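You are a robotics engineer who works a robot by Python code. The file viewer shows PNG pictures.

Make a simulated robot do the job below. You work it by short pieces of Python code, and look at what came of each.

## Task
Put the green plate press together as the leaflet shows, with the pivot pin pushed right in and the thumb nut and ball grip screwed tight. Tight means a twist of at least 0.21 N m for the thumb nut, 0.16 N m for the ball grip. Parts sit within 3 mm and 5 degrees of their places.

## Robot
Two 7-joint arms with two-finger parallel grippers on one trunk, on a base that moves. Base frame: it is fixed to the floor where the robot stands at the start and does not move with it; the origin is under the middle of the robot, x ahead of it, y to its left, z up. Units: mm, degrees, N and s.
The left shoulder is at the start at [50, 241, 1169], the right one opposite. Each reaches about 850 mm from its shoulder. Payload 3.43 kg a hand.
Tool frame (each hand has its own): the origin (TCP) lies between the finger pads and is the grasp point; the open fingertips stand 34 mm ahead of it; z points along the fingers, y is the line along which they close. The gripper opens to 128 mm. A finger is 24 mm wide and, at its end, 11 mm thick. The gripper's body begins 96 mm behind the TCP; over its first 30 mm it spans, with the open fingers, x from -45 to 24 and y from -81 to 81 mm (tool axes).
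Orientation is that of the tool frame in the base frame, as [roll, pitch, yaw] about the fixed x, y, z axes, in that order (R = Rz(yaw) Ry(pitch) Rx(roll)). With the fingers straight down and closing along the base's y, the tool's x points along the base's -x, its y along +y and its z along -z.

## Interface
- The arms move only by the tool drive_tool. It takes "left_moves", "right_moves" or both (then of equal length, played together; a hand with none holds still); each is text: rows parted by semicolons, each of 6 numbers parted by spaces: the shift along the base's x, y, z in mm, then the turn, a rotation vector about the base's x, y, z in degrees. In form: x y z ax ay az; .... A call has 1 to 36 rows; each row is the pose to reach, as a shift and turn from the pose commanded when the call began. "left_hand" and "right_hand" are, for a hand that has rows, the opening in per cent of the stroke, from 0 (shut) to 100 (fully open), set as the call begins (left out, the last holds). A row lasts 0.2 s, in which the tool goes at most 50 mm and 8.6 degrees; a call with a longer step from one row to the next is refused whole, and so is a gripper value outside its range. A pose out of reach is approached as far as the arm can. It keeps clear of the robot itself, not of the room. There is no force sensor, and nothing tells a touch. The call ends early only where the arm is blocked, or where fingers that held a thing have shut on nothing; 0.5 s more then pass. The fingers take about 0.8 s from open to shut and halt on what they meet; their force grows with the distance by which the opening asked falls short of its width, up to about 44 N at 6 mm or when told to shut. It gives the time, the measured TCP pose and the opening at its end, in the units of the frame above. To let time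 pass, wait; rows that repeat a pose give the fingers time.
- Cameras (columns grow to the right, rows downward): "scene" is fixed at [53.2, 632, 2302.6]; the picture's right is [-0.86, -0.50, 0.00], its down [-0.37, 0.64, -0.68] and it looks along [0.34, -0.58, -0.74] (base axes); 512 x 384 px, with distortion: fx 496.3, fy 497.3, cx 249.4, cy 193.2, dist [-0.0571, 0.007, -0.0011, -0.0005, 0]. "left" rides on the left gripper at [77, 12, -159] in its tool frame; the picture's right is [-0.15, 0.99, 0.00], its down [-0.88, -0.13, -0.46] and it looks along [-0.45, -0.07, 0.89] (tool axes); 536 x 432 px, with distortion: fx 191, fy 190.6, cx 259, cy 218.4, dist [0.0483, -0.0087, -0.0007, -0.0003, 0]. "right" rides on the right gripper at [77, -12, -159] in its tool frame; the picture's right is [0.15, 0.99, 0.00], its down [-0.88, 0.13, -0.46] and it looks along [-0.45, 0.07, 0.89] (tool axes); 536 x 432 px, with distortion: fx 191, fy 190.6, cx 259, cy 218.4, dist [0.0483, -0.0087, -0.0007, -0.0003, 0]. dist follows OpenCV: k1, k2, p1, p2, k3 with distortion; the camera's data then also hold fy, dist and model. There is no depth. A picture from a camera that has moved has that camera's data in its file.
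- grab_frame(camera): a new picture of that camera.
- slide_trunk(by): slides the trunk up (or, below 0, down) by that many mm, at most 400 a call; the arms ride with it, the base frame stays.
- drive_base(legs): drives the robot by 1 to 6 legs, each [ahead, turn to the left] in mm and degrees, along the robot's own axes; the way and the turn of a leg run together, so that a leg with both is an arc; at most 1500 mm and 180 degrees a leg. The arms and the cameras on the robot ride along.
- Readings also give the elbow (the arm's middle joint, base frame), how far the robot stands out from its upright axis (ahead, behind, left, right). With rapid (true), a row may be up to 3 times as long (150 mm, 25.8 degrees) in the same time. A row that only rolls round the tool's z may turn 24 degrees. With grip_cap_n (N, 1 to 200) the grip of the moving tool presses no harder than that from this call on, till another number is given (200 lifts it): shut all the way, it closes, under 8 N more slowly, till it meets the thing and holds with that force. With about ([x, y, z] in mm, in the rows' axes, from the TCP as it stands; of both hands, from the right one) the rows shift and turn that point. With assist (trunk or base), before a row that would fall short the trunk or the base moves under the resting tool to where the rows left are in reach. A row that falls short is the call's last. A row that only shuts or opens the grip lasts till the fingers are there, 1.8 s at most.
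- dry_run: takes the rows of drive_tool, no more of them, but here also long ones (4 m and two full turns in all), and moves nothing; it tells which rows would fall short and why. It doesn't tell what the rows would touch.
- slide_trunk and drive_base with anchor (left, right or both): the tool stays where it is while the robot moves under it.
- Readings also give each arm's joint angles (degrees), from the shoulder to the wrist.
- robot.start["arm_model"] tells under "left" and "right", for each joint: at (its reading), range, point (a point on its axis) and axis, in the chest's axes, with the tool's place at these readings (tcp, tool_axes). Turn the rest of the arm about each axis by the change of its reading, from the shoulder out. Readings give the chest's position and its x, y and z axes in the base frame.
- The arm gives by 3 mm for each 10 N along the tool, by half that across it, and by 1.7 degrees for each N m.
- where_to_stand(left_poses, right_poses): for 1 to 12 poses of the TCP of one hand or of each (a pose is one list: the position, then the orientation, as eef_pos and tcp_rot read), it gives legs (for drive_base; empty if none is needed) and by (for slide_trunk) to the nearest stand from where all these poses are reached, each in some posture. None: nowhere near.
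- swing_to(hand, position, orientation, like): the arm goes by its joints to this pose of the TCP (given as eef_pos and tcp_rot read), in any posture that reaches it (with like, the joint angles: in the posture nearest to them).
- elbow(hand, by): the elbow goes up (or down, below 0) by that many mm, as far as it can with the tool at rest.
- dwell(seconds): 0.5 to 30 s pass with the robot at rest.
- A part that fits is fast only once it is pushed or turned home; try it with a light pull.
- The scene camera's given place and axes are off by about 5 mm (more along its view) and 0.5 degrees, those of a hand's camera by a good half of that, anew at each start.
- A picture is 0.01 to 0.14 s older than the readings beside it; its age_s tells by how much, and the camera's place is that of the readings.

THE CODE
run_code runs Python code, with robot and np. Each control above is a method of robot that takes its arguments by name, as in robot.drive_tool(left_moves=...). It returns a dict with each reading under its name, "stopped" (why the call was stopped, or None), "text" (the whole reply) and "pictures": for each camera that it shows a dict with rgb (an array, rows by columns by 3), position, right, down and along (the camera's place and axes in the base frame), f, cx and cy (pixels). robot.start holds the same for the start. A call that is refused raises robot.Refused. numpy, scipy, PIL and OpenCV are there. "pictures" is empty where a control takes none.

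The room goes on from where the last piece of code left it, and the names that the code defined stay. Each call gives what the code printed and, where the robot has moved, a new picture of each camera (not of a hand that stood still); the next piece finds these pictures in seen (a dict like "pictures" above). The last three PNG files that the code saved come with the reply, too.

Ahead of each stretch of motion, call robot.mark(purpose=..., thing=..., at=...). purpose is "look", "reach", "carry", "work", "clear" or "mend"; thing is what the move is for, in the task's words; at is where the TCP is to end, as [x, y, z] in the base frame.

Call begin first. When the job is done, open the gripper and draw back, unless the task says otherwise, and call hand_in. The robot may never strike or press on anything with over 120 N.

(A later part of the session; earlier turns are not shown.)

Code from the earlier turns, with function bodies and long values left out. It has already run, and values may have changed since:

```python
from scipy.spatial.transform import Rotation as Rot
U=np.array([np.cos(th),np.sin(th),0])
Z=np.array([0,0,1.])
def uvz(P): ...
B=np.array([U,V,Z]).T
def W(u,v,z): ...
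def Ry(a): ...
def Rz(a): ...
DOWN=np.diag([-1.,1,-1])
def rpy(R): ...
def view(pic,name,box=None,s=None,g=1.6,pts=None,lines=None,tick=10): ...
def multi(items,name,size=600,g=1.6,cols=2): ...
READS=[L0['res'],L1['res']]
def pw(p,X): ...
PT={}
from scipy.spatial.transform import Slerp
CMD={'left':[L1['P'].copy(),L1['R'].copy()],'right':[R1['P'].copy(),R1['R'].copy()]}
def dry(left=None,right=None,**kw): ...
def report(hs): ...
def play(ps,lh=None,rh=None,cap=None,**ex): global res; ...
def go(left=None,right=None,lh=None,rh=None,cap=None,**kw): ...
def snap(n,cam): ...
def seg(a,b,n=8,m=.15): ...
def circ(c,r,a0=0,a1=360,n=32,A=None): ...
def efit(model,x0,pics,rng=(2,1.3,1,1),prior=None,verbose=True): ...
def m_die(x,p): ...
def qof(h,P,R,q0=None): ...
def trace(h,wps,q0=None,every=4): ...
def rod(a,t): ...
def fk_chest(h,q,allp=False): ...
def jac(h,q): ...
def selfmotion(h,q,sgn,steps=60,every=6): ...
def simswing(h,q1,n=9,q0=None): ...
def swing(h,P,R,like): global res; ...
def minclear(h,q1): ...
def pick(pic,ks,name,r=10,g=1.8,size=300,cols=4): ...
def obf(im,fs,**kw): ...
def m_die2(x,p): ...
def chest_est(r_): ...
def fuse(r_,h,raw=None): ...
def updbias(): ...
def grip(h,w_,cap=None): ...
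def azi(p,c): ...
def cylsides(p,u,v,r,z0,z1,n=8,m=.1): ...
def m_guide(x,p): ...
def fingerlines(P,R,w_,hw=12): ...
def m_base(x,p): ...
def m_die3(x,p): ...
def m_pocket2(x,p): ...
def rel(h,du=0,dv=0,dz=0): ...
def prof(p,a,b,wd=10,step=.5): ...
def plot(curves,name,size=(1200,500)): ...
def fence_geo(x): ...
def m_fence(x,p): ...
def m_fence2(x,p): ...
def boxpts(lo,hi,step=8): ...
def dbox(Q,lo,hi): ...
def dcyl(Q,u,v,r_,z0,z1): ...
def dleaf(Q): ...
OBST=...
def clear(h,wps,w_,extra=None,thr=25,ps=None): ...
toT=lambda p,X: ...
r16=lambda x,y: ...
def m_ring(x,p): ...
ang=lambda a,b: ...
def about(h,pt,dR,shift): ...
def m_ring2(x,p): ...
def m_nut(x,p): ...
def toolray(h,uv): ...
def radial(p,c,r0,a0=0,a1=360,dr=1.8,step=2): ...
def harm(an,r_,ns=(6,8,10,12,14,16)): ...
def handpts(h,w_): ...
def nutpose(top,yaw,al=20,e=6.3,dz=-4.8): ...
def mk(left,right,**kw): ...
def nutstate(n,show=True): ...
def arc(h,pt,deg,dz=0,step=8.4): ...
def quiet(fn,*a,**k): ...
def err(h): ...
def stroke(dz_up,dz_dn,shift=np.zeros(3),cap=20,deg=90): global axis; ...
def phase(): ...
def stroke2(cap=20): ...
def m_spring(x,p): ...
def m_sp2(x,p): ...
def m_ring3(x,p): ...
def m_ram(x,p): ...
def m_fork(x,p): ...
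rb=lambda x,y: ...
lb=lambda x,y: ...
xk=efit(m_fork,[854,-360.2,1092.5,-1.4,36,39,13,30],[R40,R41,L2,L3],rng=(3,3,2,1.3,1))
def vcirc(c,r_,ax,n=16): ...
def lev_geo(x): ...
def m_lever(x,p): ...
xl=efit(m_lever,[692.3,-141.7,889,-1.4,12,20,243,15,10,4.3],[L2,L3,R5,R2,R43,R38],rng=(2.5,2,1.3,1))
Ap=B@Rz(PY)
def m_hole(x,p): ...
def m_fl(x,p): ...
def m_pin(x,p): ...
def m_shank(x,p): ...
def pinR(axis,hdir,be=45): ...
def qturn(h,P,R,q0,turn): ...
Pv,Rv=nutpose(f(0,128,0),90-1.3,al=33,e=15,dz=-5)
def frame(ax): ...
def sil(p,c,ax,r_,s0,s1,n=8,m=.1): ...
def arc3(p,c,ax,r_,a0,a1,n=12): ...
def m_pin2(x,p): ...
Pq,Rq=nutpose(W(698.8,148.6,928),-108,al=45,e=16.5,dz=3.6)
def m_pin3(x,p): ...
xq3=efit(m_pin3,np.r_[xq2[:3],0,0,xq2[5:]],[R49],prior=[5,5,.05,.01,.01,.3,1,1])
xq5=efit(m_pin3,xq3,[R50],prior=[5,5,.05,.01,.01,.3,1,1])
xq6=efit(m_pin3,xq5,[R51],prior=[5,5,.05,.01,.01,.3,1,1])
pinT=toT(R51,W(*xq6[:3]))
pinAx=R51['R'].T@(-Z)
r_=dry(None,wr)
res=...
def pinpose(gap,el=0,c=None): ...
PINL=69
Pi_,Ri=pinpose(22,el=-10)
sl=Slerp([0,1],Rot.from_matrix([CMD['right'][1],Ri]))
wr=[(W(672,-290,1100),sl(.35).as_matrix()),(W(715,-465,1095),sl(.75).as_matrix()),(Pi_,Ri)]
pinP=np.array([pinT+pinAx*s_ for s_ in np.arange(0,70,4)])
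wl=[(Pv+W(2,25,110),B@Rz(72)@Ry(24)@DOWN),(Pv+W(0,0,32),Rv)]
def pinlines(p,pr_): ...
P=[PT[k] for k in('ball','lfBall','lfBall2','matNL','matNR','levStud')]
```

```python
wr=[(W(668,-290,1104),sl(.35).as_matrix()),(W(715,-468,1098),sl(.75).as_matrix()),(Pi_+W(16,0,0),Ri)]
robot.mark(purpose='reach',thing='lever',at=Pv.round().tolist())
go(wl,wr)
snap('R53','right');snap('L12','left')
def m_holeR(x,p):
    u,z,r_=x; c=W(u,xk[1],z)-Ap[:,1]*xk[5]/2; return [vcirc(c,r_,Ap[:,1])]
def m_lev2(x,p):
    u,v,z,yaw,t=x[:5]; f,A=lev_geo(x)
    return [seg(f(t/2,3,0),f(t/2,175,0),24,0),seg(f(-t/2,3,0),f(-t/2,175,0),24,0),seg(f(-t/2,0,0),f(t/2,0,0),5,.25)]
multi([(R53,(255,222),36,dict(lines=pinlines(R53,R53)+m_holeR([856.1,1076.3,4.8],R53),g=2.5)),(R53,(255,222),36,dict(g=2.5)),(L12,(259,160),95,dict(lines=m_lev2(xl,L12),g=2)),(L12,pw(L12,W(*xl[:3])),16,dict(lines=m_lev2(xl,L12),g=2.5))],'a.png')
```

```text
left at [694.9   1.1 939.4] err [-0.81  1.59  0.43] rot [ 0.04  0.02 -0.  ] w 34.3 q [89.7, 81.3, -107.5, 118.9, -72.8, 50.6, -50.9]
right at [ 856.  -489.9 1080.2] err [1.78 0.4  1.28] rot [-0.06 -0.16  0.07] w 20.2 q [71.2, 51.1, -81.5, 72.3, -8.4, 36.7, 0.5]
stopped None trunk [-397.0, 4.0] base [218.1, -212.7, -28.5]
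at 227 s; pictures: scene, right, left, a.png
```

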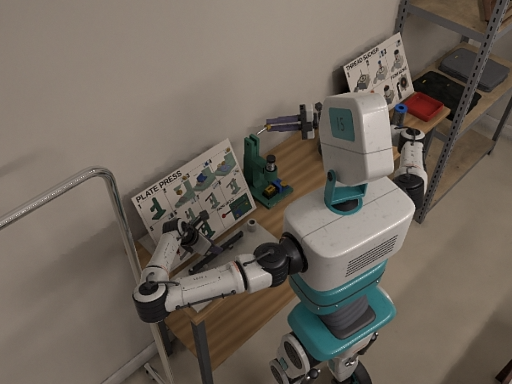

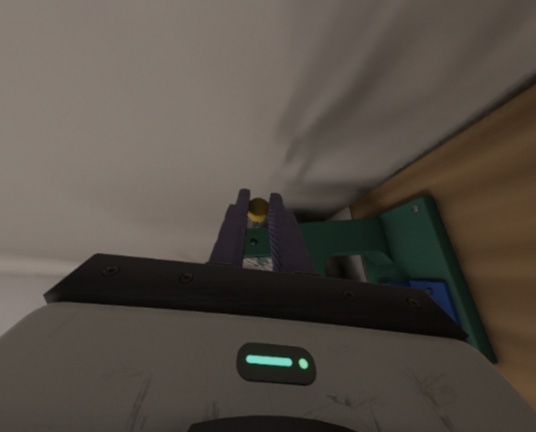

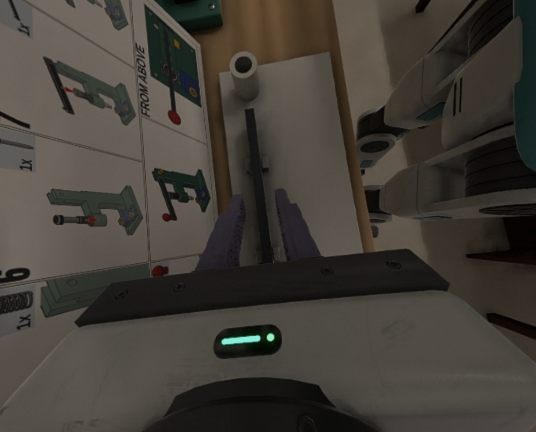

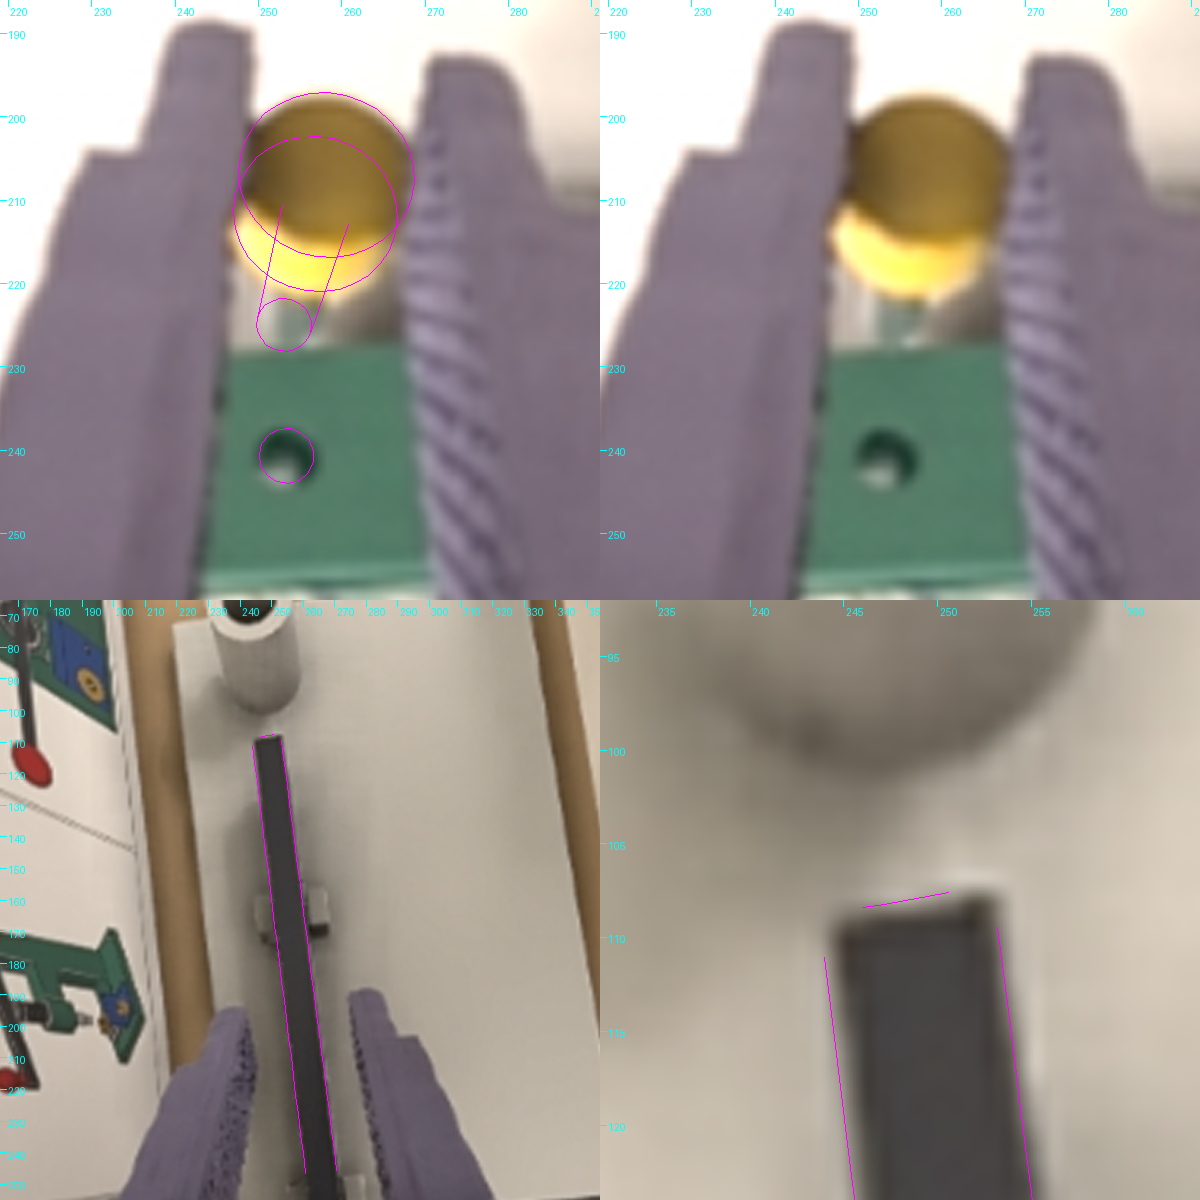

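```python
xoR=efit(m_holeR,[856.1,1076.3,4.8],[R53])
x12=efit(m_lev2,xl[:5],[L12],prior=[3,3,.05,2,.5])
go([(Pv+W(.3,-1.0,-.3),Rv)],v=16,lh=24)
grip('left',0,200)
snap('L13','left')
x13=efit(m_lev2,x12,[L13],prior=[3,3,.05,2,.5])
f,A=lev_geo(x13); endT=toT(L13,f(0,0,0)); levR=L13['R'].T@A; holeT=toT(L13,f(0,15.5,-10)); print(endT,levR[:,1],levR[:,2])
multi([(L13,(259,170),95,dict(lines=m_lev2(x13,L13),g=2)),(L13,pw(L13,W(*x13[:3])),16,dict(lines=m_lev2(x13,L13),g=2.5))],'a.png')
levP=toT(L13,[f(*q) for q in boxpts((-6,0,-20),(6,245,0),6)])
Rv2=Ap@Rz(90)@levR.T; Pv2=W(856.1,-360.1,1076.3)-Rv2@holeT; print(uvz(Pv2))
sl2=Slerp([0,1],Rot.from_matrix([CMD['left'][1],Rv2]))
wl=[(rel('left',0,0,16),None),(rel('left',-3,0,50),None),(W(655,-120,1085),sl2(.35).as_matrix()),(W(680,-290,1150),sl2(.8).as_matrix()),(Pv2+W(-5,5,42),Rv2),(Pv2+W(0,0,33),Rv2)]
OBST.pop('lever');OBST.pop('pin')
clear('left',wl,12,levP,thr=35); dry(wl+[(Pv2,Rv2)]); trace('left',wl)
```

```text
['R53'] [ 855.62 1076.35    5.15] +- [0.18 0.2  0.14] rms 0.15
['L12'] [ 692.14 -141.29  889.84   -1.51   11.54] +- [0.13 0.19 0.05 0.07 0.13] rms 0.26
left at [695.5  -0.8 907.1] err [-0.55  0.72  0.41] rot [ 0.04  0.04 -0.04] w 24.0 q [89.1, 78.6, -113.2, 116.5, -73.5, 44.9, -53.1]
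stopped None trunk [-397.0, 4.0] base [218.1, -212.7, -28.5]
left at [695.2  -0.6 907.1] err [-0.81  0.91  0.46] rot [ 0.05  0.03 -0.01] w 11.8 q [89.1, 78.7, -113.2, 116.6, -73.6, 44.9, -53.0]
stopped None trunk [-397.0, 4.0] base [218.1, -212.7, -28.5]
['L13'] [ 692.73 -141.01  889.84   -1.4    11.79] +- [0.11 0.19 0.05 0.08 0.13] rms 0.22
[108.13  -0.25  91.13] [-0.84 -0.   -0.54] [ 0.54  0.   -0.84]
[ 731.3 -357.7 1103.9]
  near ('finger', 'bench') 21.6 [696.   -1.5 912.7]
  near ('body', 'leaflet') 31.9 [696.   -1.5 912.7]
  near ('held', 'bench') 19.0 [696.   -1.5 912.7]
  near ('held', 'holder') 33.2 [696.   -1.5 912.7]
  near ('held', 'column') 6.3 [ 731.3 -357.7 1136.9]
every row is in reach
0 [695.9  -1.5 927. ] [  91.   80. -112.  118.  -73.   48.  -51.] 0.0 [ 514.7  344.6 1220.5]
4 [ 659.4  -83.6 1060.8] [ 107.   74. -101.  140.  -90.   58.   15.] 0.0 [ 540.8  327.7 1254.6]
8 [ 663.5 -206.  1130.2] [119.  34. -95. 130. -97.  73.  75.] 0.0 [ 637.6  165.3 1352.6]
12 [ 700.4 -324.7 1149.2] [120.   1. -97.  95. -93.  85.  98.] 0.0 [ 628.7   -8.6 1380.4]
14 [ 731.3 -357.7 1136.9] [ 117.   -8. -100.   79.  -93.   87.   98.] 0.0 [ 619.5  -56.2 1363.2]
at 229 s; pictures: scene, left, a.png
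```

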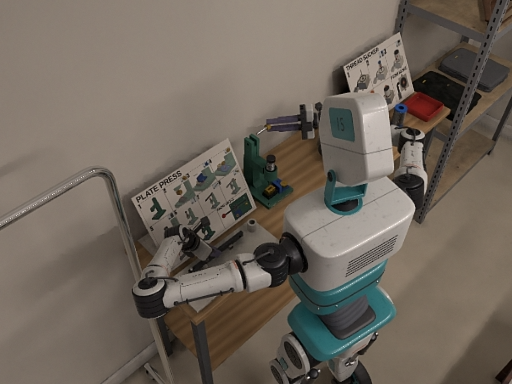

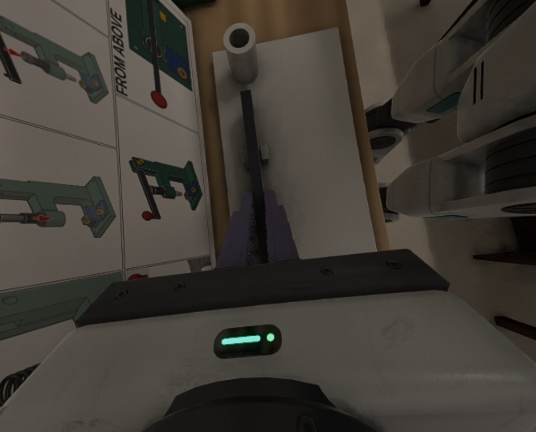

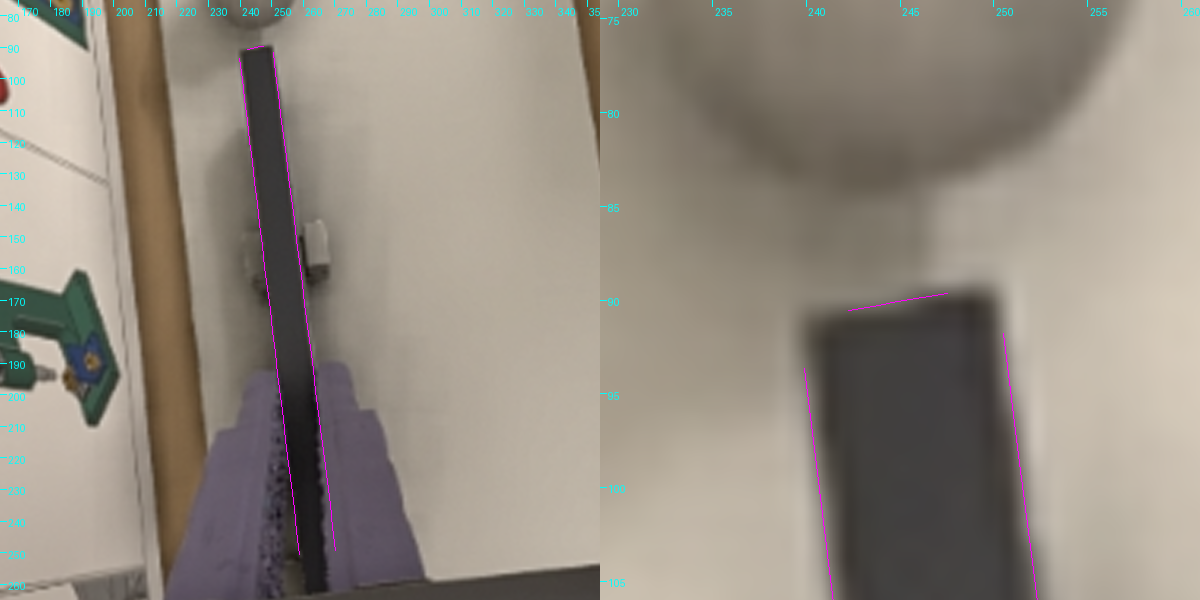

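```python
wl[2]=(W(668,-120,1090),sl2(.33).as_matrix())
robot.mark(purpose='carry',thing='lever',at=Pv2.round().tolist())
go(wl,v=38,w=7)
snap('L14','left');snap('R54','right')
def levlines(pl):
    o=pl['P']+pl['R']@endT; A=pl['R']@levR; f=lambda a,b,c:o+A@np.array([a,b,c])
    return [np.array([f(a,120,0),f(a,0,0),f(a,0,-20),f(a,120,-20)]) for a in(-6,6)]+[np.array([f(-6,0,0),f(6,0,0)]),vcirc(f(-6,15.5,-10),5,A[:,0])]
c=pw(L14,W(*xk[:3]))
multi([(L14,c,30,dict(lines=levlines(L14)+[(q,'yellow') for q in m_fork(xk,L14)],g=2)),(L14,c,30,dict(g=2)),(R54,(245,235),36,dict(lines=levlines(L14),g=2.5)),(L14,pw(L14,R54['P']+R54['R']@(pinT+35*pinAx)),45,dict(lines=pinlines(L14,R54),g=2))],'a.png')
```

```text
left at [ 731.2 -357.2 1137.3] err [-0.09  0.53  0.37] rot [-0.15  0.1  -0.22] w 11.8 q [117.7, -7.4, -100.4, 79.7, -93.0, 86.2, 98.5]
stopped None trunk [-397.0, 4.0] base [218.1, -212.7, -28.5]
at 232 s; pictures: scene, left, a.png
```

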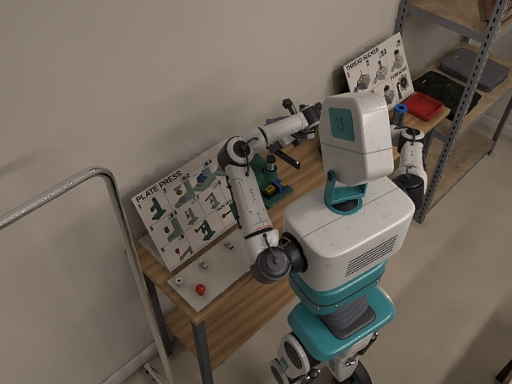

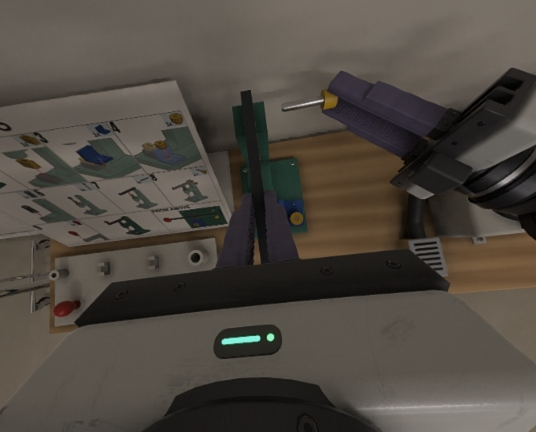

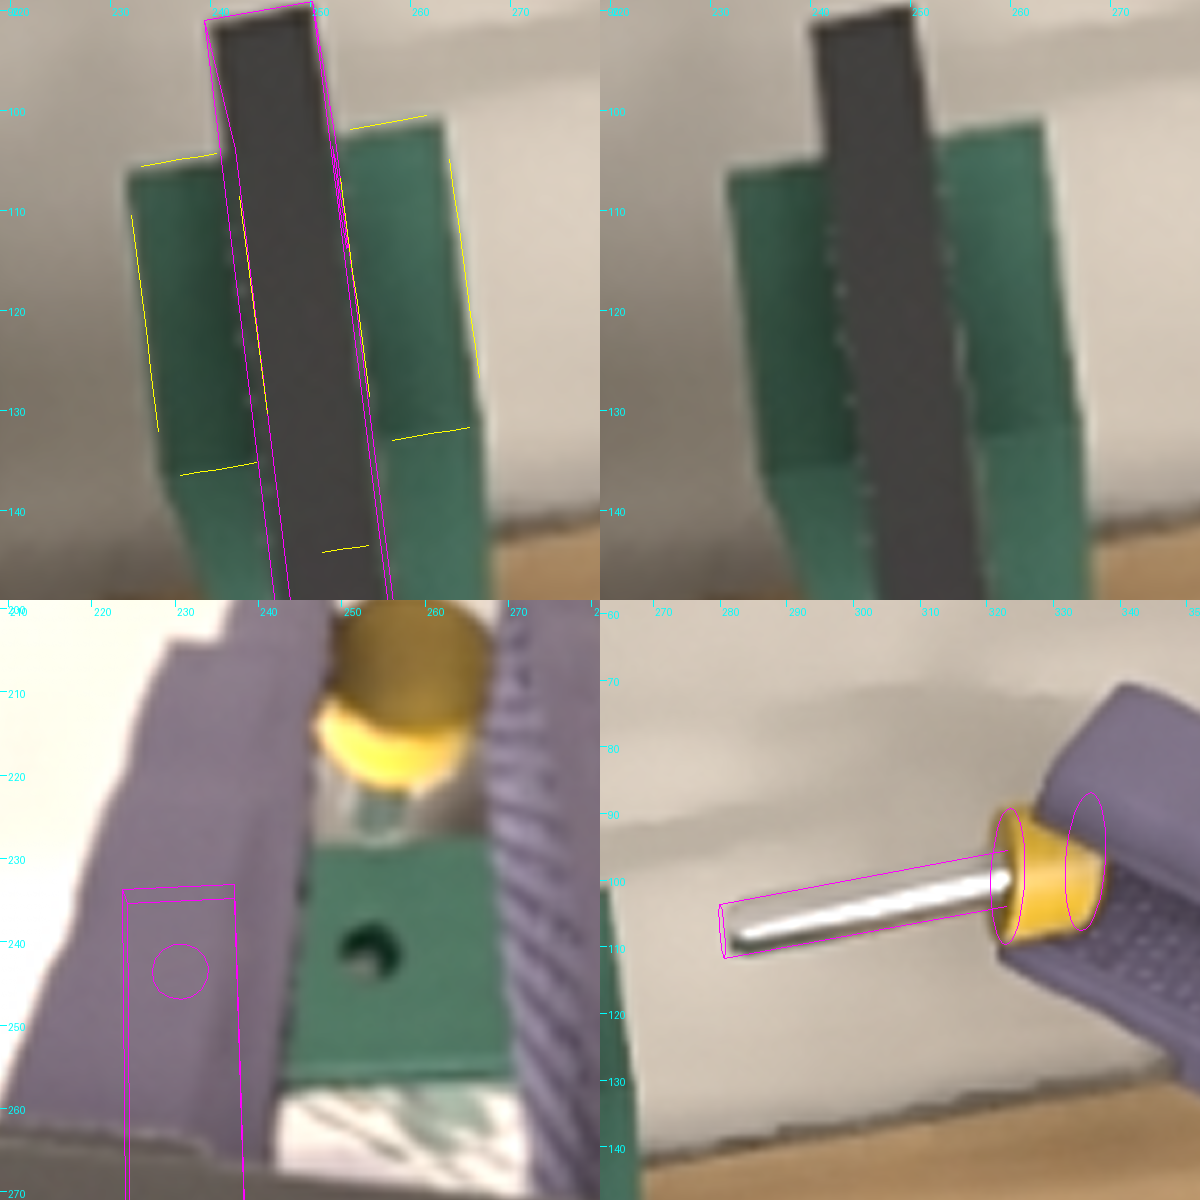

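```python
def m_fork2(x,p):
    u,v,z,yaw,a,w_=x; A=B@Rz(yaw); f=lambda i,j,k=0:W(u,v,z)+A@np.array([i,j,k]); ls=[]
    for sg in(1,-1):
        ls+=[seg(f(-a/2,sg*w_/2),f(a/2,sg*w_/2),14,.08),seg(f(a/2,sg*8),f(a/2,sg*w_/2),6,.2),seg(f(-a/2,sg*8),f(-a/2,sg*w_/2),6,.2)]
    return ls
def m_lev3(x,p):
    u,v,z,yaw,t=x[:5]; f,A=lev_geo(x)
    return [seg(f(t/2,2,0),f(t/2,105,0),30,0),seg(f(-t/2,2,0),f(-t/2,105,0),30,0),seg(f(-t/2,0,0),f(t/2,0,0),5,.25)]
def levstate(p):
    xf_=efit(m_fork2,xk[:6],[p],prior=[3,3,.05,1,.5,.5])
    o=B.T@(p['P']+p['R']@endT); A=B.T@p['R']@levR
    xl_=efit(m_lev3,np.r_[o,np.degrees(np.arctan2(A[1,0],A[0,0])),11.8],[p],prior=[2,2,.05,1,.5]); print('by grip',o,rpy(A))
    f,A2=lev_geo(xl_); print('lever hole - fork centre',Ap.T@(f(0,15.5,-10)-W(xf_[0],xf_[1],1076.3))); return xf_,xl_
xf14,xl14=levstate(L14)
def m_guideL(x,p): 
    u,v,z,r_=x; return [circ(W(u,v,z),r_,25,70,8),circ(W(u,v,z),r_,-70,-25,8)]
view(L14,'a.png',(215,80,305,220),8,g=2.5,lines=m_fork2(xf14,L14)+m_lev3(xl14,L14)+[(q,'yellow') for q in m_guideL([757,-357.9,1063,16.8],L14)])
```

```text
['L14'] [ 856.29 -359.74 1092.9    -1.38   39.23   39.65] +- [0.11 0.08 0.05 0.29 0.2  0.15] rms 0.14
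['L14'] [ 871.52 -360.87 1119.15   88.4    11.8 ] +- [0.17 0.11 0.05 0.1  0.11] rms 0.24
by grip [ 871.73 -360.79 1119.15] [ 0.09  0.18 88.42]
lever hole - fork centre [-0.25 -0.71 32.85]
a.png origin 215 80 scale 8
at 232 s; pictures: a.png
```

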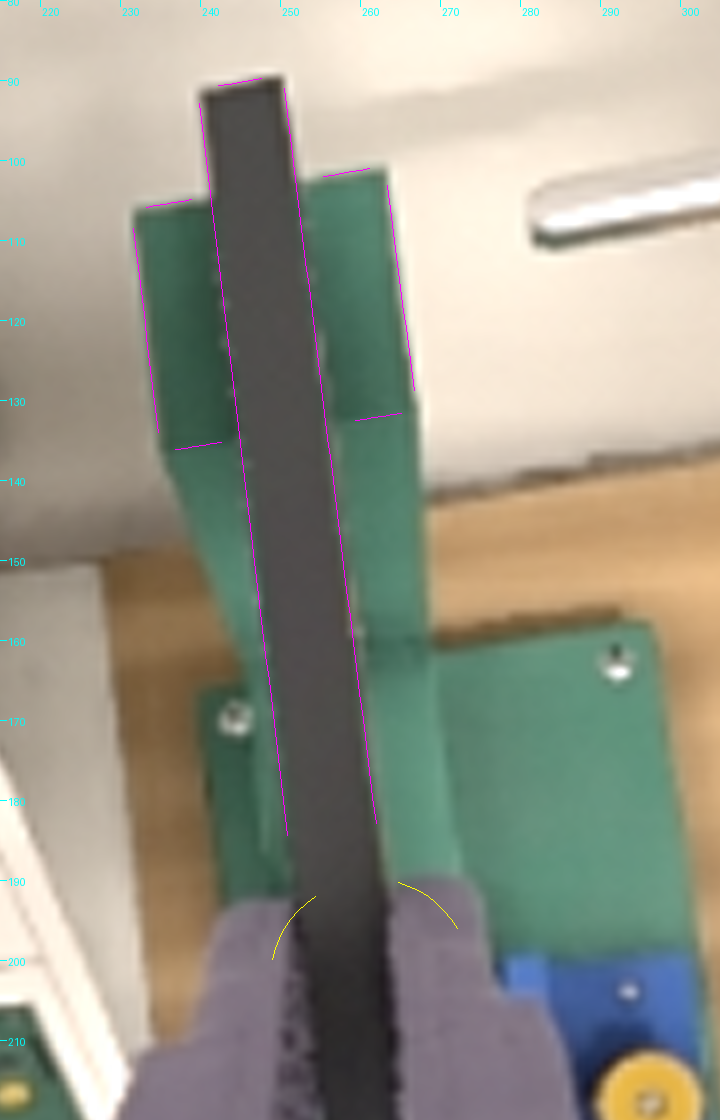

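```python
go([(rel('left',.2,.1,-5.5),Rz(.28)@CMD['left'][1])],v=3,ease=False)
snap('L15','left'); xf15,xl15=levstate(L15)
```

```text
left at [ 730.7 -357.7 1130.7] err [-0.78 -0.02 -0.73] rot [-0.13  0.16 -0.05] w 11.8 q [117.2, -7.8, -100.8, 79.6, -93.2, 86.1, 99.3]
stopped None trunk [-397.0, 4.0] base [218.1, -212.7, -28.5]
['L15'] [ 856.05 -359.76 1092.9    -1.21   39.15   39.55] +- [0.11 0.08 0.05 0.29 0.21 0.15] rms 0.17
['L15'] [ 871.29 -360.27 1113.04   89.     11.67] +- [0.18 0.11 0.05 0.1  0.11] rms 0.2
by grip [ 871.5  -360.28 1113.04] [ 0.13  0.14 88.92]
lever hole - fork centre [-0.25 -0.25 26.74]
at 233 s; pictures: scene, left
```

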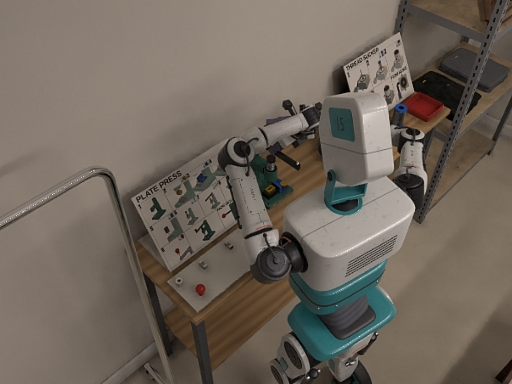

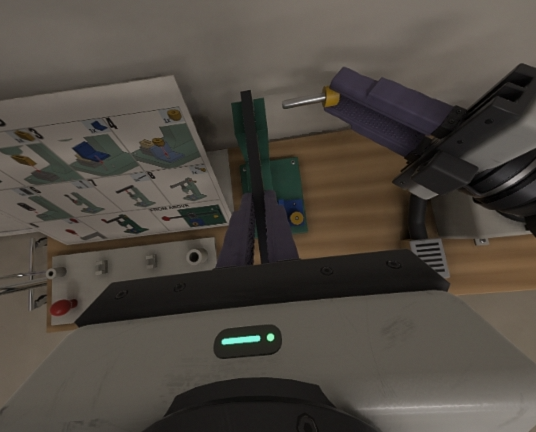

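```python
go([(rel('left',.1,.25,-4),None)],v=2,ease=False)
snap('L16','left'); xf16,xl16=levstate(L16)
if xl16[2]<1110.3:
    go([(rel('left',0,0,-(xl16[2]-1086.6)),None)],v=7)
    snap('L17','left'); xf17_,xl17=levstate(L17); snap('R55','right')
    multi([(R53,(253,241),9,dict(g=2.5)),(R55,(253,241),9,dict(g=2.5)),(L17,pw(L17,W(*xk[:3])),32,dict(g=2.5,lines=m_lev3(xl17,L17))),(R55,(253,240),30,dict(g=2.5,lines=levlines(L17)))],'a.png')
```

```text
left at [ 731.5 -356.7 1128. ] err [-0.14  0.67  0.58] rot [-0.18  0.22 -0.06] w 11.8 q [116.9, -7.6, -101.0, 79.9, -93.5, 85.8, 99.5]
stopped None trunk [-397.0, 4.0] base [218.1, -212.7, -28.5]
['L16'] [ 855.64 -359.55 1092.9    -1.39   39.71   39.63] +- [0.12 0.07 0.05 0.28 0.23 0.14] rms 0.15
['L16'] [ 871.83 -359.45 1109.75   88.94   11.81] +- [0.17 0.11 0.05 0.1  0.11] rms 0.24
by grip [ 872.03 -359.4  1109.75] [ 0.21  0.16 88.91]
lever hole - fork centre [ 0.68  0.4  23.45]
left at [ 730.8 -356.9 1104.1] err [-0.85  0.48 -0.18] rot [-0.2   0.19 -0.09] w 11.8 q [115.0, -7.8, -102.8, 81.4, -95.3, 84.1, 101.7]
stopped None trunk [-397.0, 4.0] base [218.1, -212.7, -28.5]
['L17'] [ 856.04 -359.59 1092.9    -1.41   39.96   39.84] +- [0.08 0.07 0.05 0.23 0.14 0.13] rms 0.13
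['L17'] [ 871.4  -359.28 1086.21   89.14   12.32] +- [0.18 0.14 0.05 0.12 0.15] rms 0.4
by grip [ 871.6  -359.45 1086.21] [ 0.21  0.2  88.88]
lever hole - fork centre [-0.15  0.53 -0.09]
at 235 s; pictures: scene, left, a.png
```

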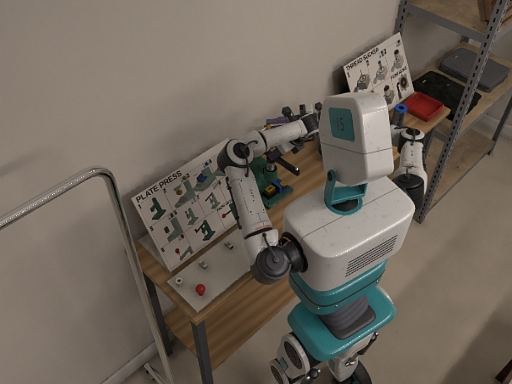

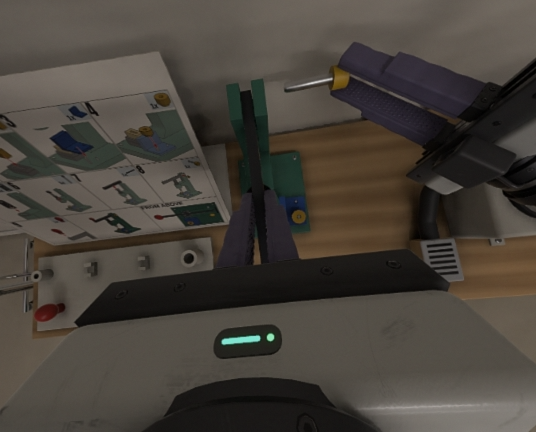

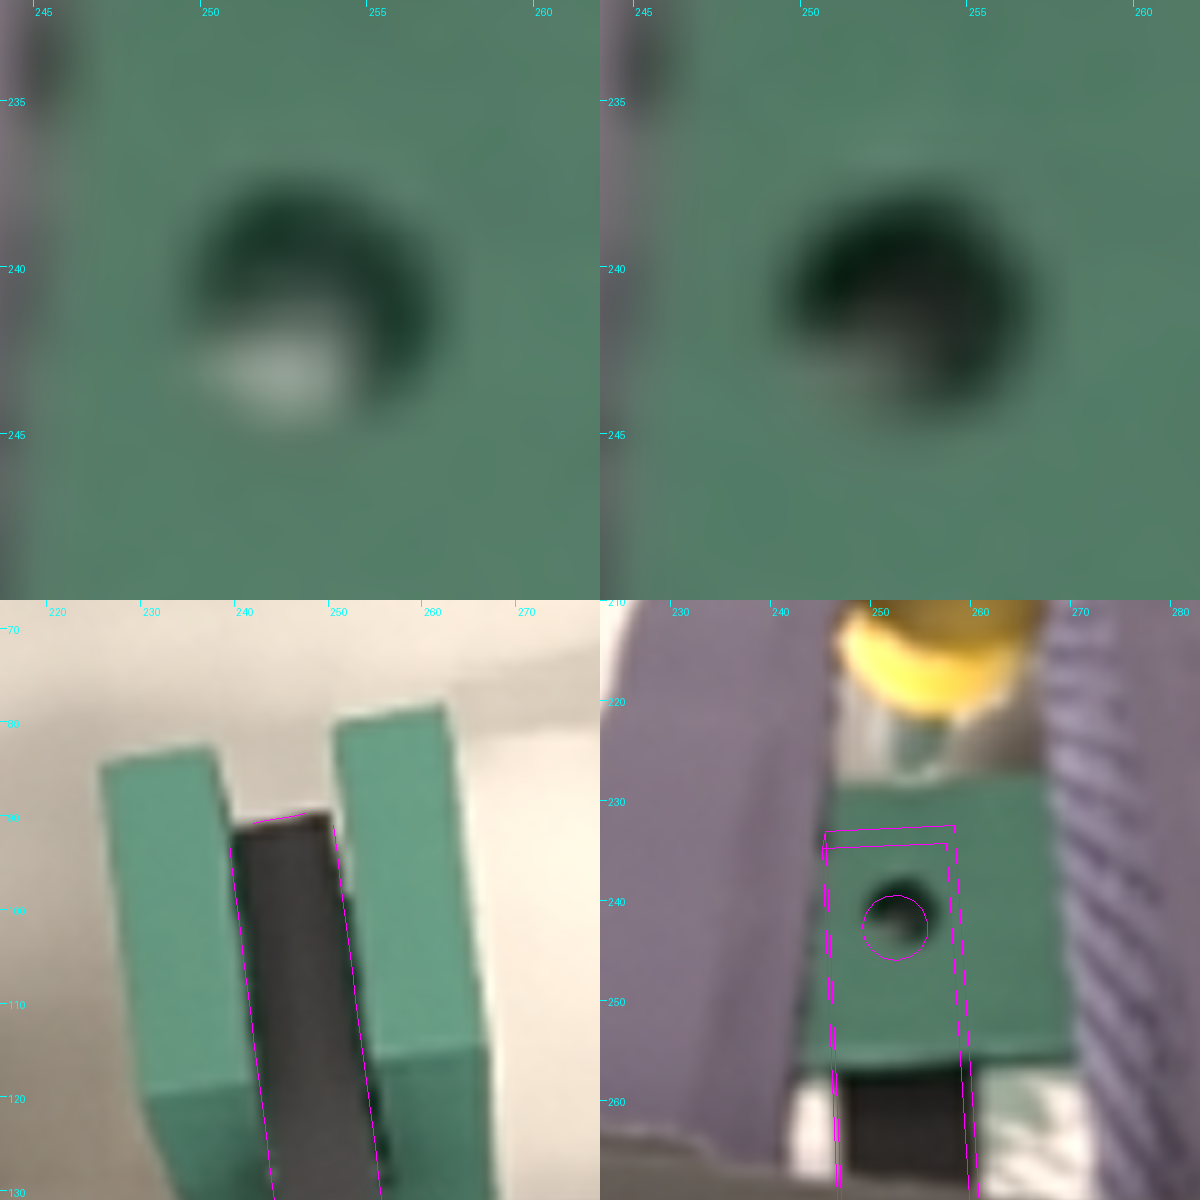

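```python
def m_levside(x,p):
    zt,zb=x; c=W(856.1,-360.1,0); f=lambda a,b,z:c+Ap@np.array([a,b,z])
    sg=-6 if p['position'][2]<zt else 6; sb=-6 if p['position'][2]>zb else 6
    return [seg(f(-22,sg,zt),f(-34,sg,zt),8,0),seg(f(-22,sb,zb),f(-34,sb,zb),8,0)]
print(uvz(R55['position']))
xs_=efit(m_levside,[1086,1066],[R55]); print(xs_.mean())
xoR=efit(m_holeR,[856.1,1076.3,4.8],[R55]); xoR=efit(m_holeR,[856.1,1076.3,4.8],[R53])
cs=[(vcirc(W(xoR[0],xk[1],xoR[1])+Ap[:,1]*d,5,Ap[:,1]),c_) for d,c_ in((-20,'yellow'),(-6,'cyan'),(6,'red'),(20,'magenta'))]
multi([(R53,(253,241),9,dict(g=3,lines=cs)),(R55,(253,241),9,dict(g=3,lines=cs)),(R55,(253,258),14,dict(g=2,lines=m_levside(xs_,R55)))],'a.png')
# lever hole position again, from each earlier view
for ps_ in([R5],[R6],[R8],[L2],[R2]):
    def m_(x,p):
        v0,hv,hz,hr,z=x; f,A=lev_geo([xl[0],v0,z,xl[3]])
        return [vcirc(f(-6,hv,-hz),hr,A[:,0],24),seg(f(-6,0,0),f(-6,0,-20),8,.15),seg(f(-6,2,-20),f(-6,30,-20)),seg(f(-6,2,0),f(-6,30,0))]
    efit(m_,[xl[1],15.5,10,5,xl[2]],ps_)
```

```text
[ 798.  -651.4 1101.3]
['R55'] [1086.32 1065.67] +- [0.17 0.16] rms 0.06
1075.9940983717806
['R55'] [ 855.62 1076.37    4.99] +- [0.17 0.19 0.13] rms 0.11
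['R53'] [ 855.62 1076.35    5.15] +- [0.18 0.2  0.14] rms 0.15
['R5'] [-141.74   16.65    7.65    3.56  889.3 ] +- [0.12 0.28 0.47 0.3  0.23] rms 0.26
['R6'] [-141.51   15.78   10.02    5.57  890.08] +- [0.09 0.14 0.29 0.09 0.25] rms 0.36
['R8'] [-141.51   15.85    9.97    5.57  890.33] +- [0.09 0.13 0.28 0.07 0.26] rms 0.36
['L2'] [-141.85   15.47    8.84    4.87  888.44] +- [0.2  0.28 0.47 0.16 0.36] rms 0.13
['R2'] [-141.95   15.43    9.79    5.11  889.21] +- [0.4  0.48 0.52 0.16 0.41] rms 0.16
at 235 s; pictures: a.png
```

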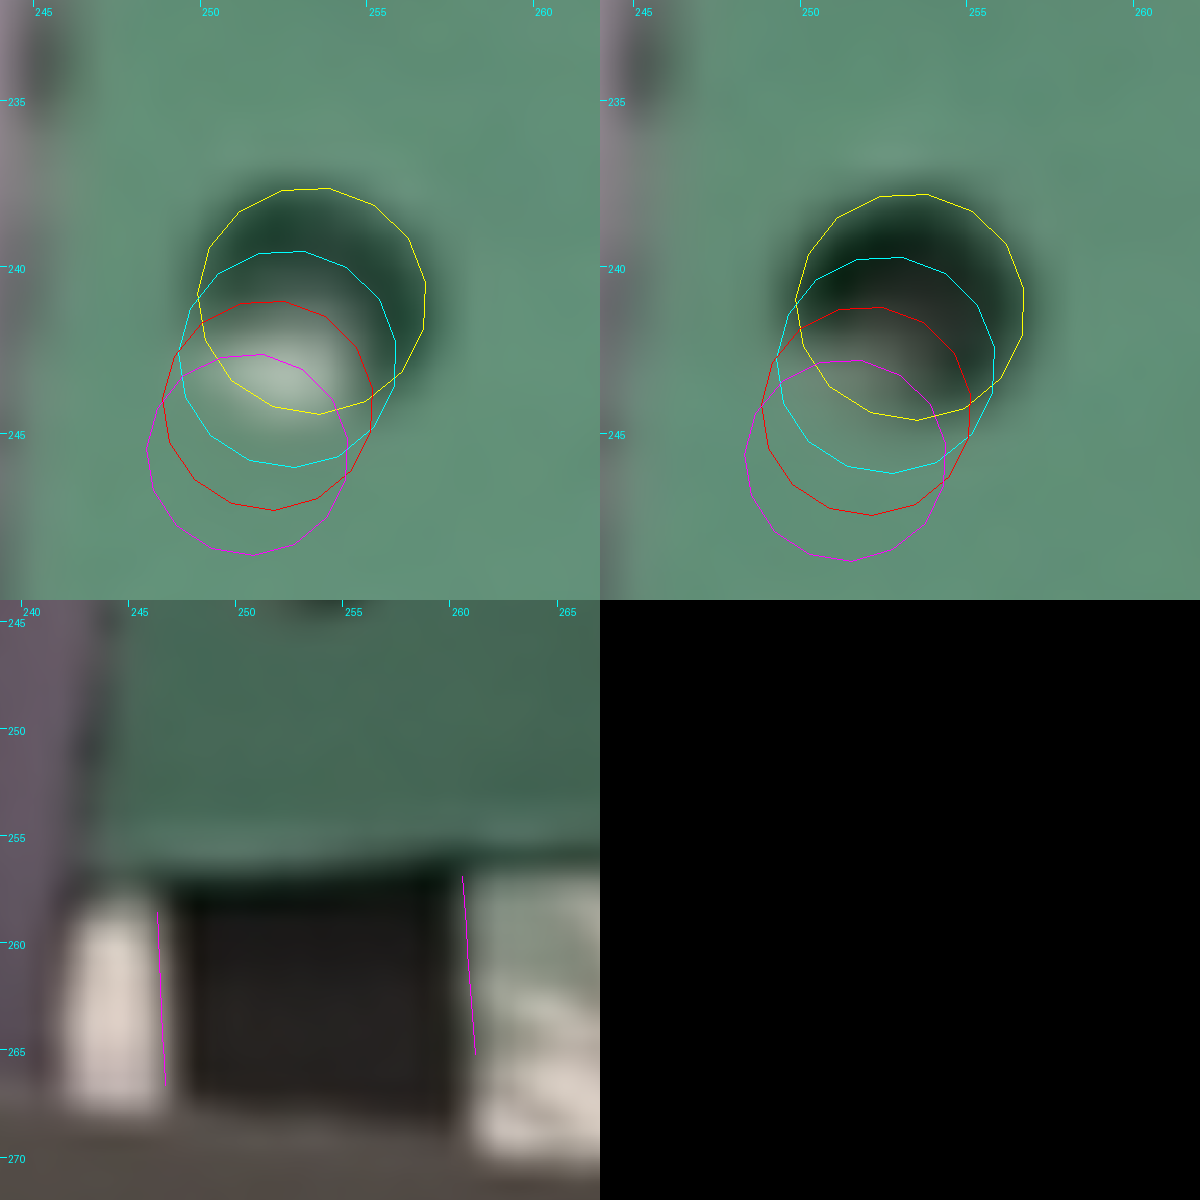

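```python
def m_pin4(x,p):
    u,v,z,a,b,L,rs=x; c=W(u,v,z); ax=Ap@np.array([a,1,b]); ax/=np.linalg.norm(ax)
    if p['cam']=='left': return sil(p,c,ax,rs,20,L-4,16,0)+[arc3(p,c+L*ax,ax,rs-1,-60,60,6),arc3(p,c+14.4*ax,ax,10.9,110,250,10)]
    return [arc3(p,c,ax,10.7,130,230,10),arc3(p,c+14.4*ax,ax,10.9,-50,50,10),arc3(p,c+(L-1)*ax,ax,rs,-95,95,12)]
def pin0(p):
    c=B.T@(p['P']+p['R']@pinT); a=Ap.T@p['R']@pinAx; return np.r_[c,a[0]/a[1],a[2]/a[1],PINL,4.5]
x0=pin0(R55); print(x0)
np.set_printoptions(precision=3)
xp4=efit(m_pin4,x0,[L14,L17,R55],prior=[1,1,1,.03,.03,2,.3]); print(xp4)
np.set_printoptions(precision=2)
multi([(L17,(318,82),38,dict(lines=m_pin4(xp4,L17),g=2)),(R55,(256,213),20,dict(lines=m_pin4(xp4,R55),g=2))],'a.png')
```

```text
[ 871.72 -470.59 1077.37   -0.     -0.     69.      4.5 ]
['L14', 'L17', 'R55'] [ 872.37 -469.24 1077.49   -0.02    0.01   67.25    4.82] +- [0.11 0.11 0.15 0.   0.   0.18 0.05] rms 0.29
[ 872.371 -469.242 1077.487   -0.021    0.007   67.255    4.818]
at 235 s; pictures: a.png
```

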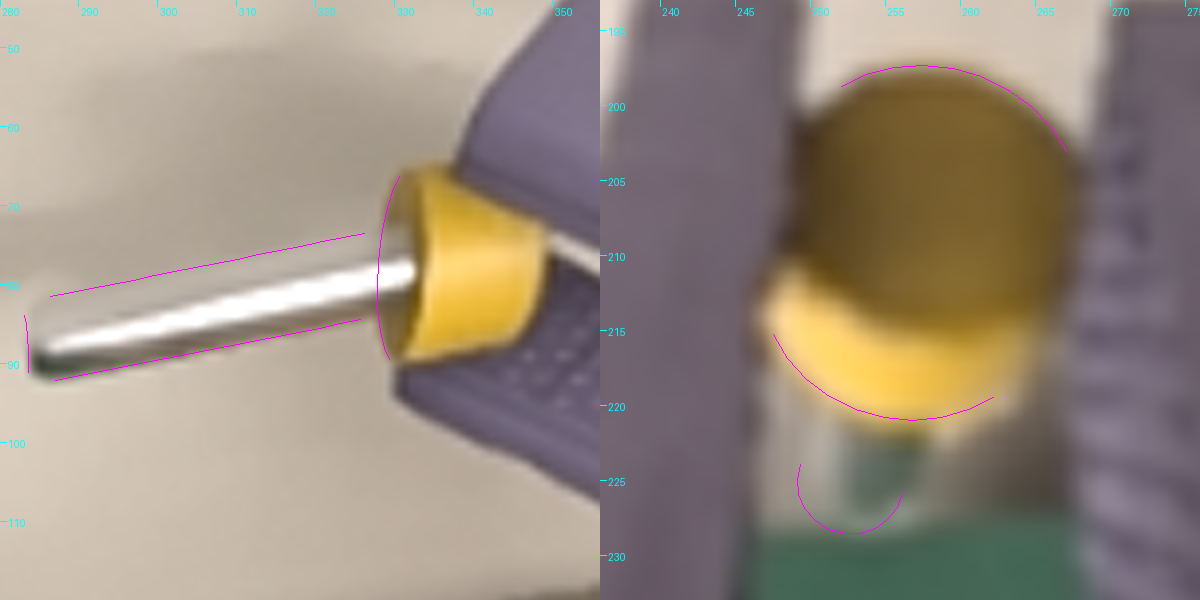

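```python
def m_low(x,p):
    u,a=x; c=W(u,-469.5,1077.3); ax=Ap@np.array([a,1,0]); ax/=np.linalg.norm(ax); s2=sil(p,c,ax,4.5,20,63,20,0)
    return [min(s2,key=lambda q:q.mean(0)@U)]
for p in(L14,L15,L17): print(efit(m_low,[872,-.01],[p],verbose=False).round(4).tolist())
ax=Ap@np.array([-.012,1,-.004]); ax/=np.linalg.norm(ax)
pinT=toT(R55,W(872.0,-469.6,1077.3)); pinAx=R55['R'].T@ax; PINL=67.5
HOLE=W(855.8,-360.0,1076.35)
Pi_,Ri=pinpose(4,el=-10,c=HOLE); offR=R55['P']-CMD['right'][0]
robot.mark(purpose='carry',thing='pivot pin',at=pinpose(-53,el=-10,c=HOLE)[0].round().tolist())
dry(None,[(Pi_-offR,Ri),(Pi_-offR+Ap[:,1]*66,Ri)],v=12)
go(None,[(Pi_-offR,Ri)],v=12)
snap('R56','right');snap('L18','left')
x0=pin0(R56); print(x0)
hl=lambda p:[(q,'yellow') for q in m_holeR([855.7,1076.35,5],p)]+[(np.array([HOLE-Ap[:,1]*100,HOLE]),'cyan')]
multi([(L18,(300,100),45,dict(lines=pinlines(L18,R56)+hl(L18),g=2)),(R56,(255,220),14,dict(lines=pinlines(R56,R56)+hl(R56),g=2.5)),(L18,(272,105),16,dict(g=2.5)),(R56,(255,220),14,dict(g=2.5))],'a.png')
```

```text
[872.1645, -0.0154]
[871.5108, -0.0115]
[872.1835, -0.0196]
every row is in reach
right at [ 837.9 -472.  1078.8] err [ 2.21 -0.05  0.86] rot [-0.25 -0.07  0.18] w 20.2 q [69.6, 54.5, -81.1, 81.0, -8.3, 30.9, 0.2]
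stopped None trunk [-397.0, 4.0] base [218.1, -212.7, -28.5]
[ 853.67 -452.   1075.64   -0.     -0.     67.5     4.5 ]
at 236 s; pictures: scene, right, a.png
```

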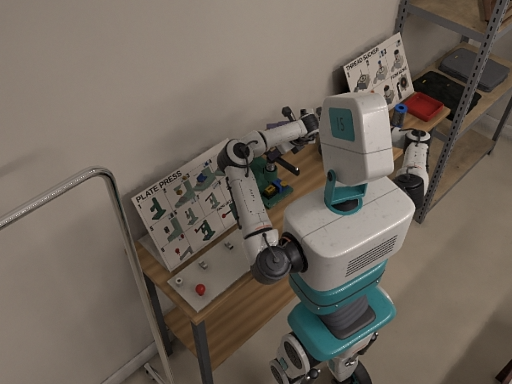

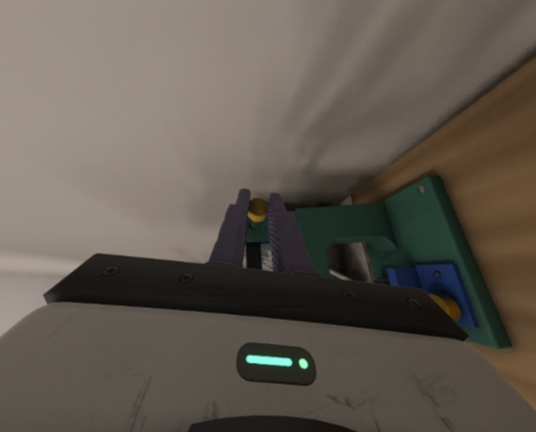

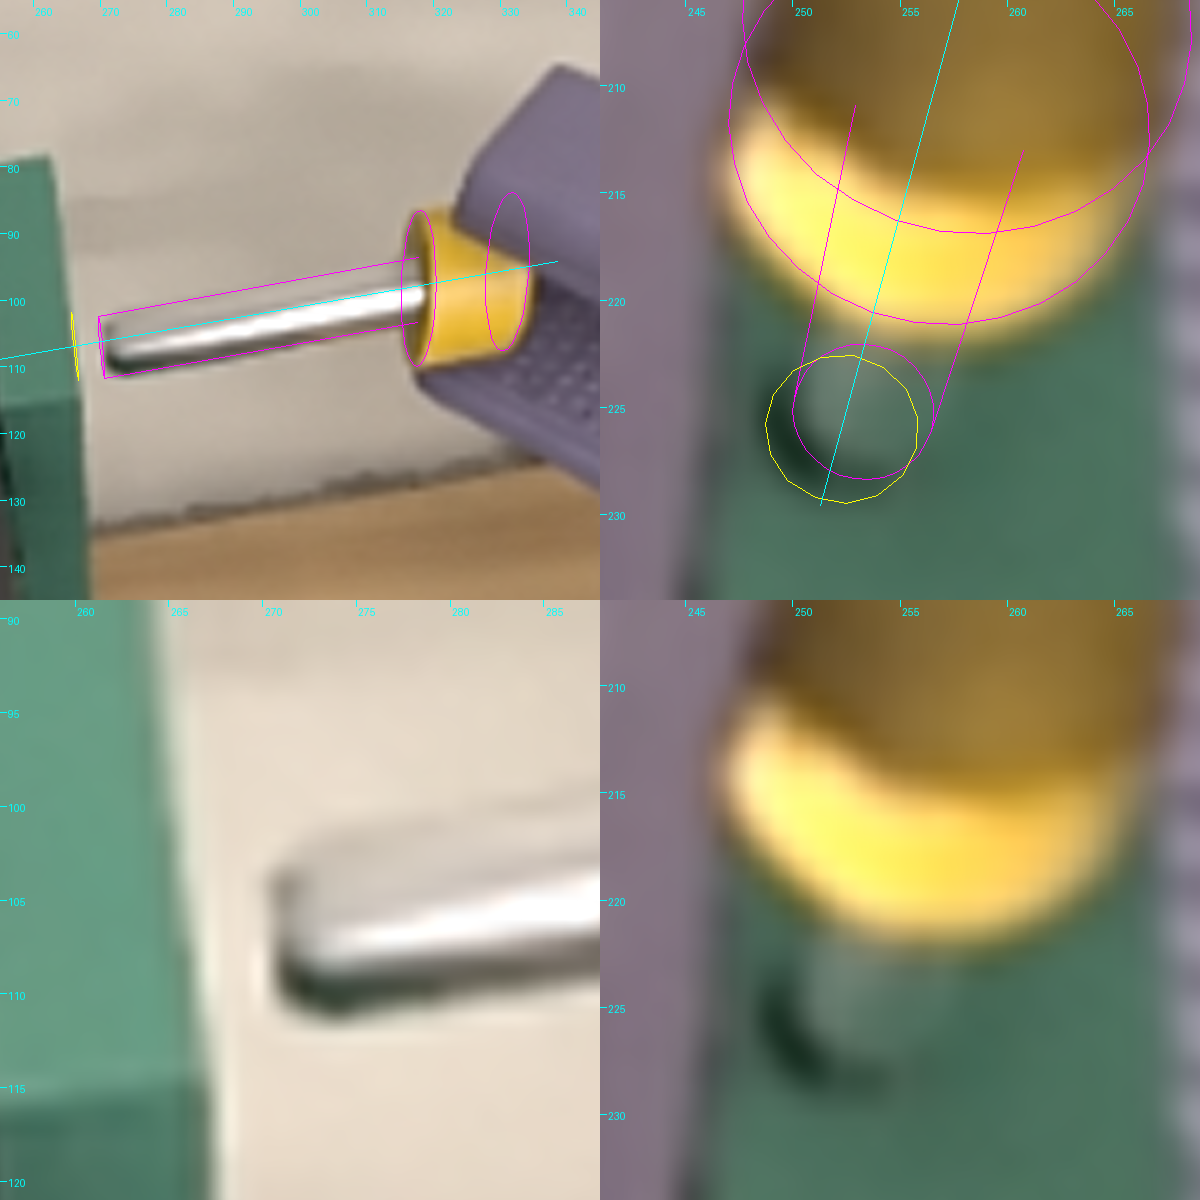

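```python
Pb=CMD['right'][0]+W(0,0,.9); AX=Ap[:,1]
robot.mark(purpose='work',thing='pivot pin',at=(Pb+AX*57).round().tolist())
play({'right':[(Pb+AX*d,Ri) for d in(1.5,4,8,13,17,20,23)]})
snap('R57','right');snap('L19','left'); print(pin0(R57),'left err',err('left'))
multi([(L19,(285,100),45,dict(lines=pinlines(L19,R57)+hl(L19),g=2)),(R57,(255,215),18,dict(lines=pinlines(R57,R57)+hl(R57),g=2.5))],'a.png')
```

```text
right at [ 837.9 -448.9 1079.4] err [1.66 0.1  0.59] rot [-0.28 -0.04  0.24] w 20.2 q [69.7, 53.6, -81.5, 84.1, -9.0, 26.9, 0.9]
stopped None trunk [-397.0, 4.0] base [218.1, -212.7, -28.5]
[ 853.94 -428.62 1076.49   -0.     -0.01   67.5     4.5 ] left err [-0.7   0.76 -0.12 -0.15  0.18 -0.07]
at 238 s; pictures: scene, right, a.png
```

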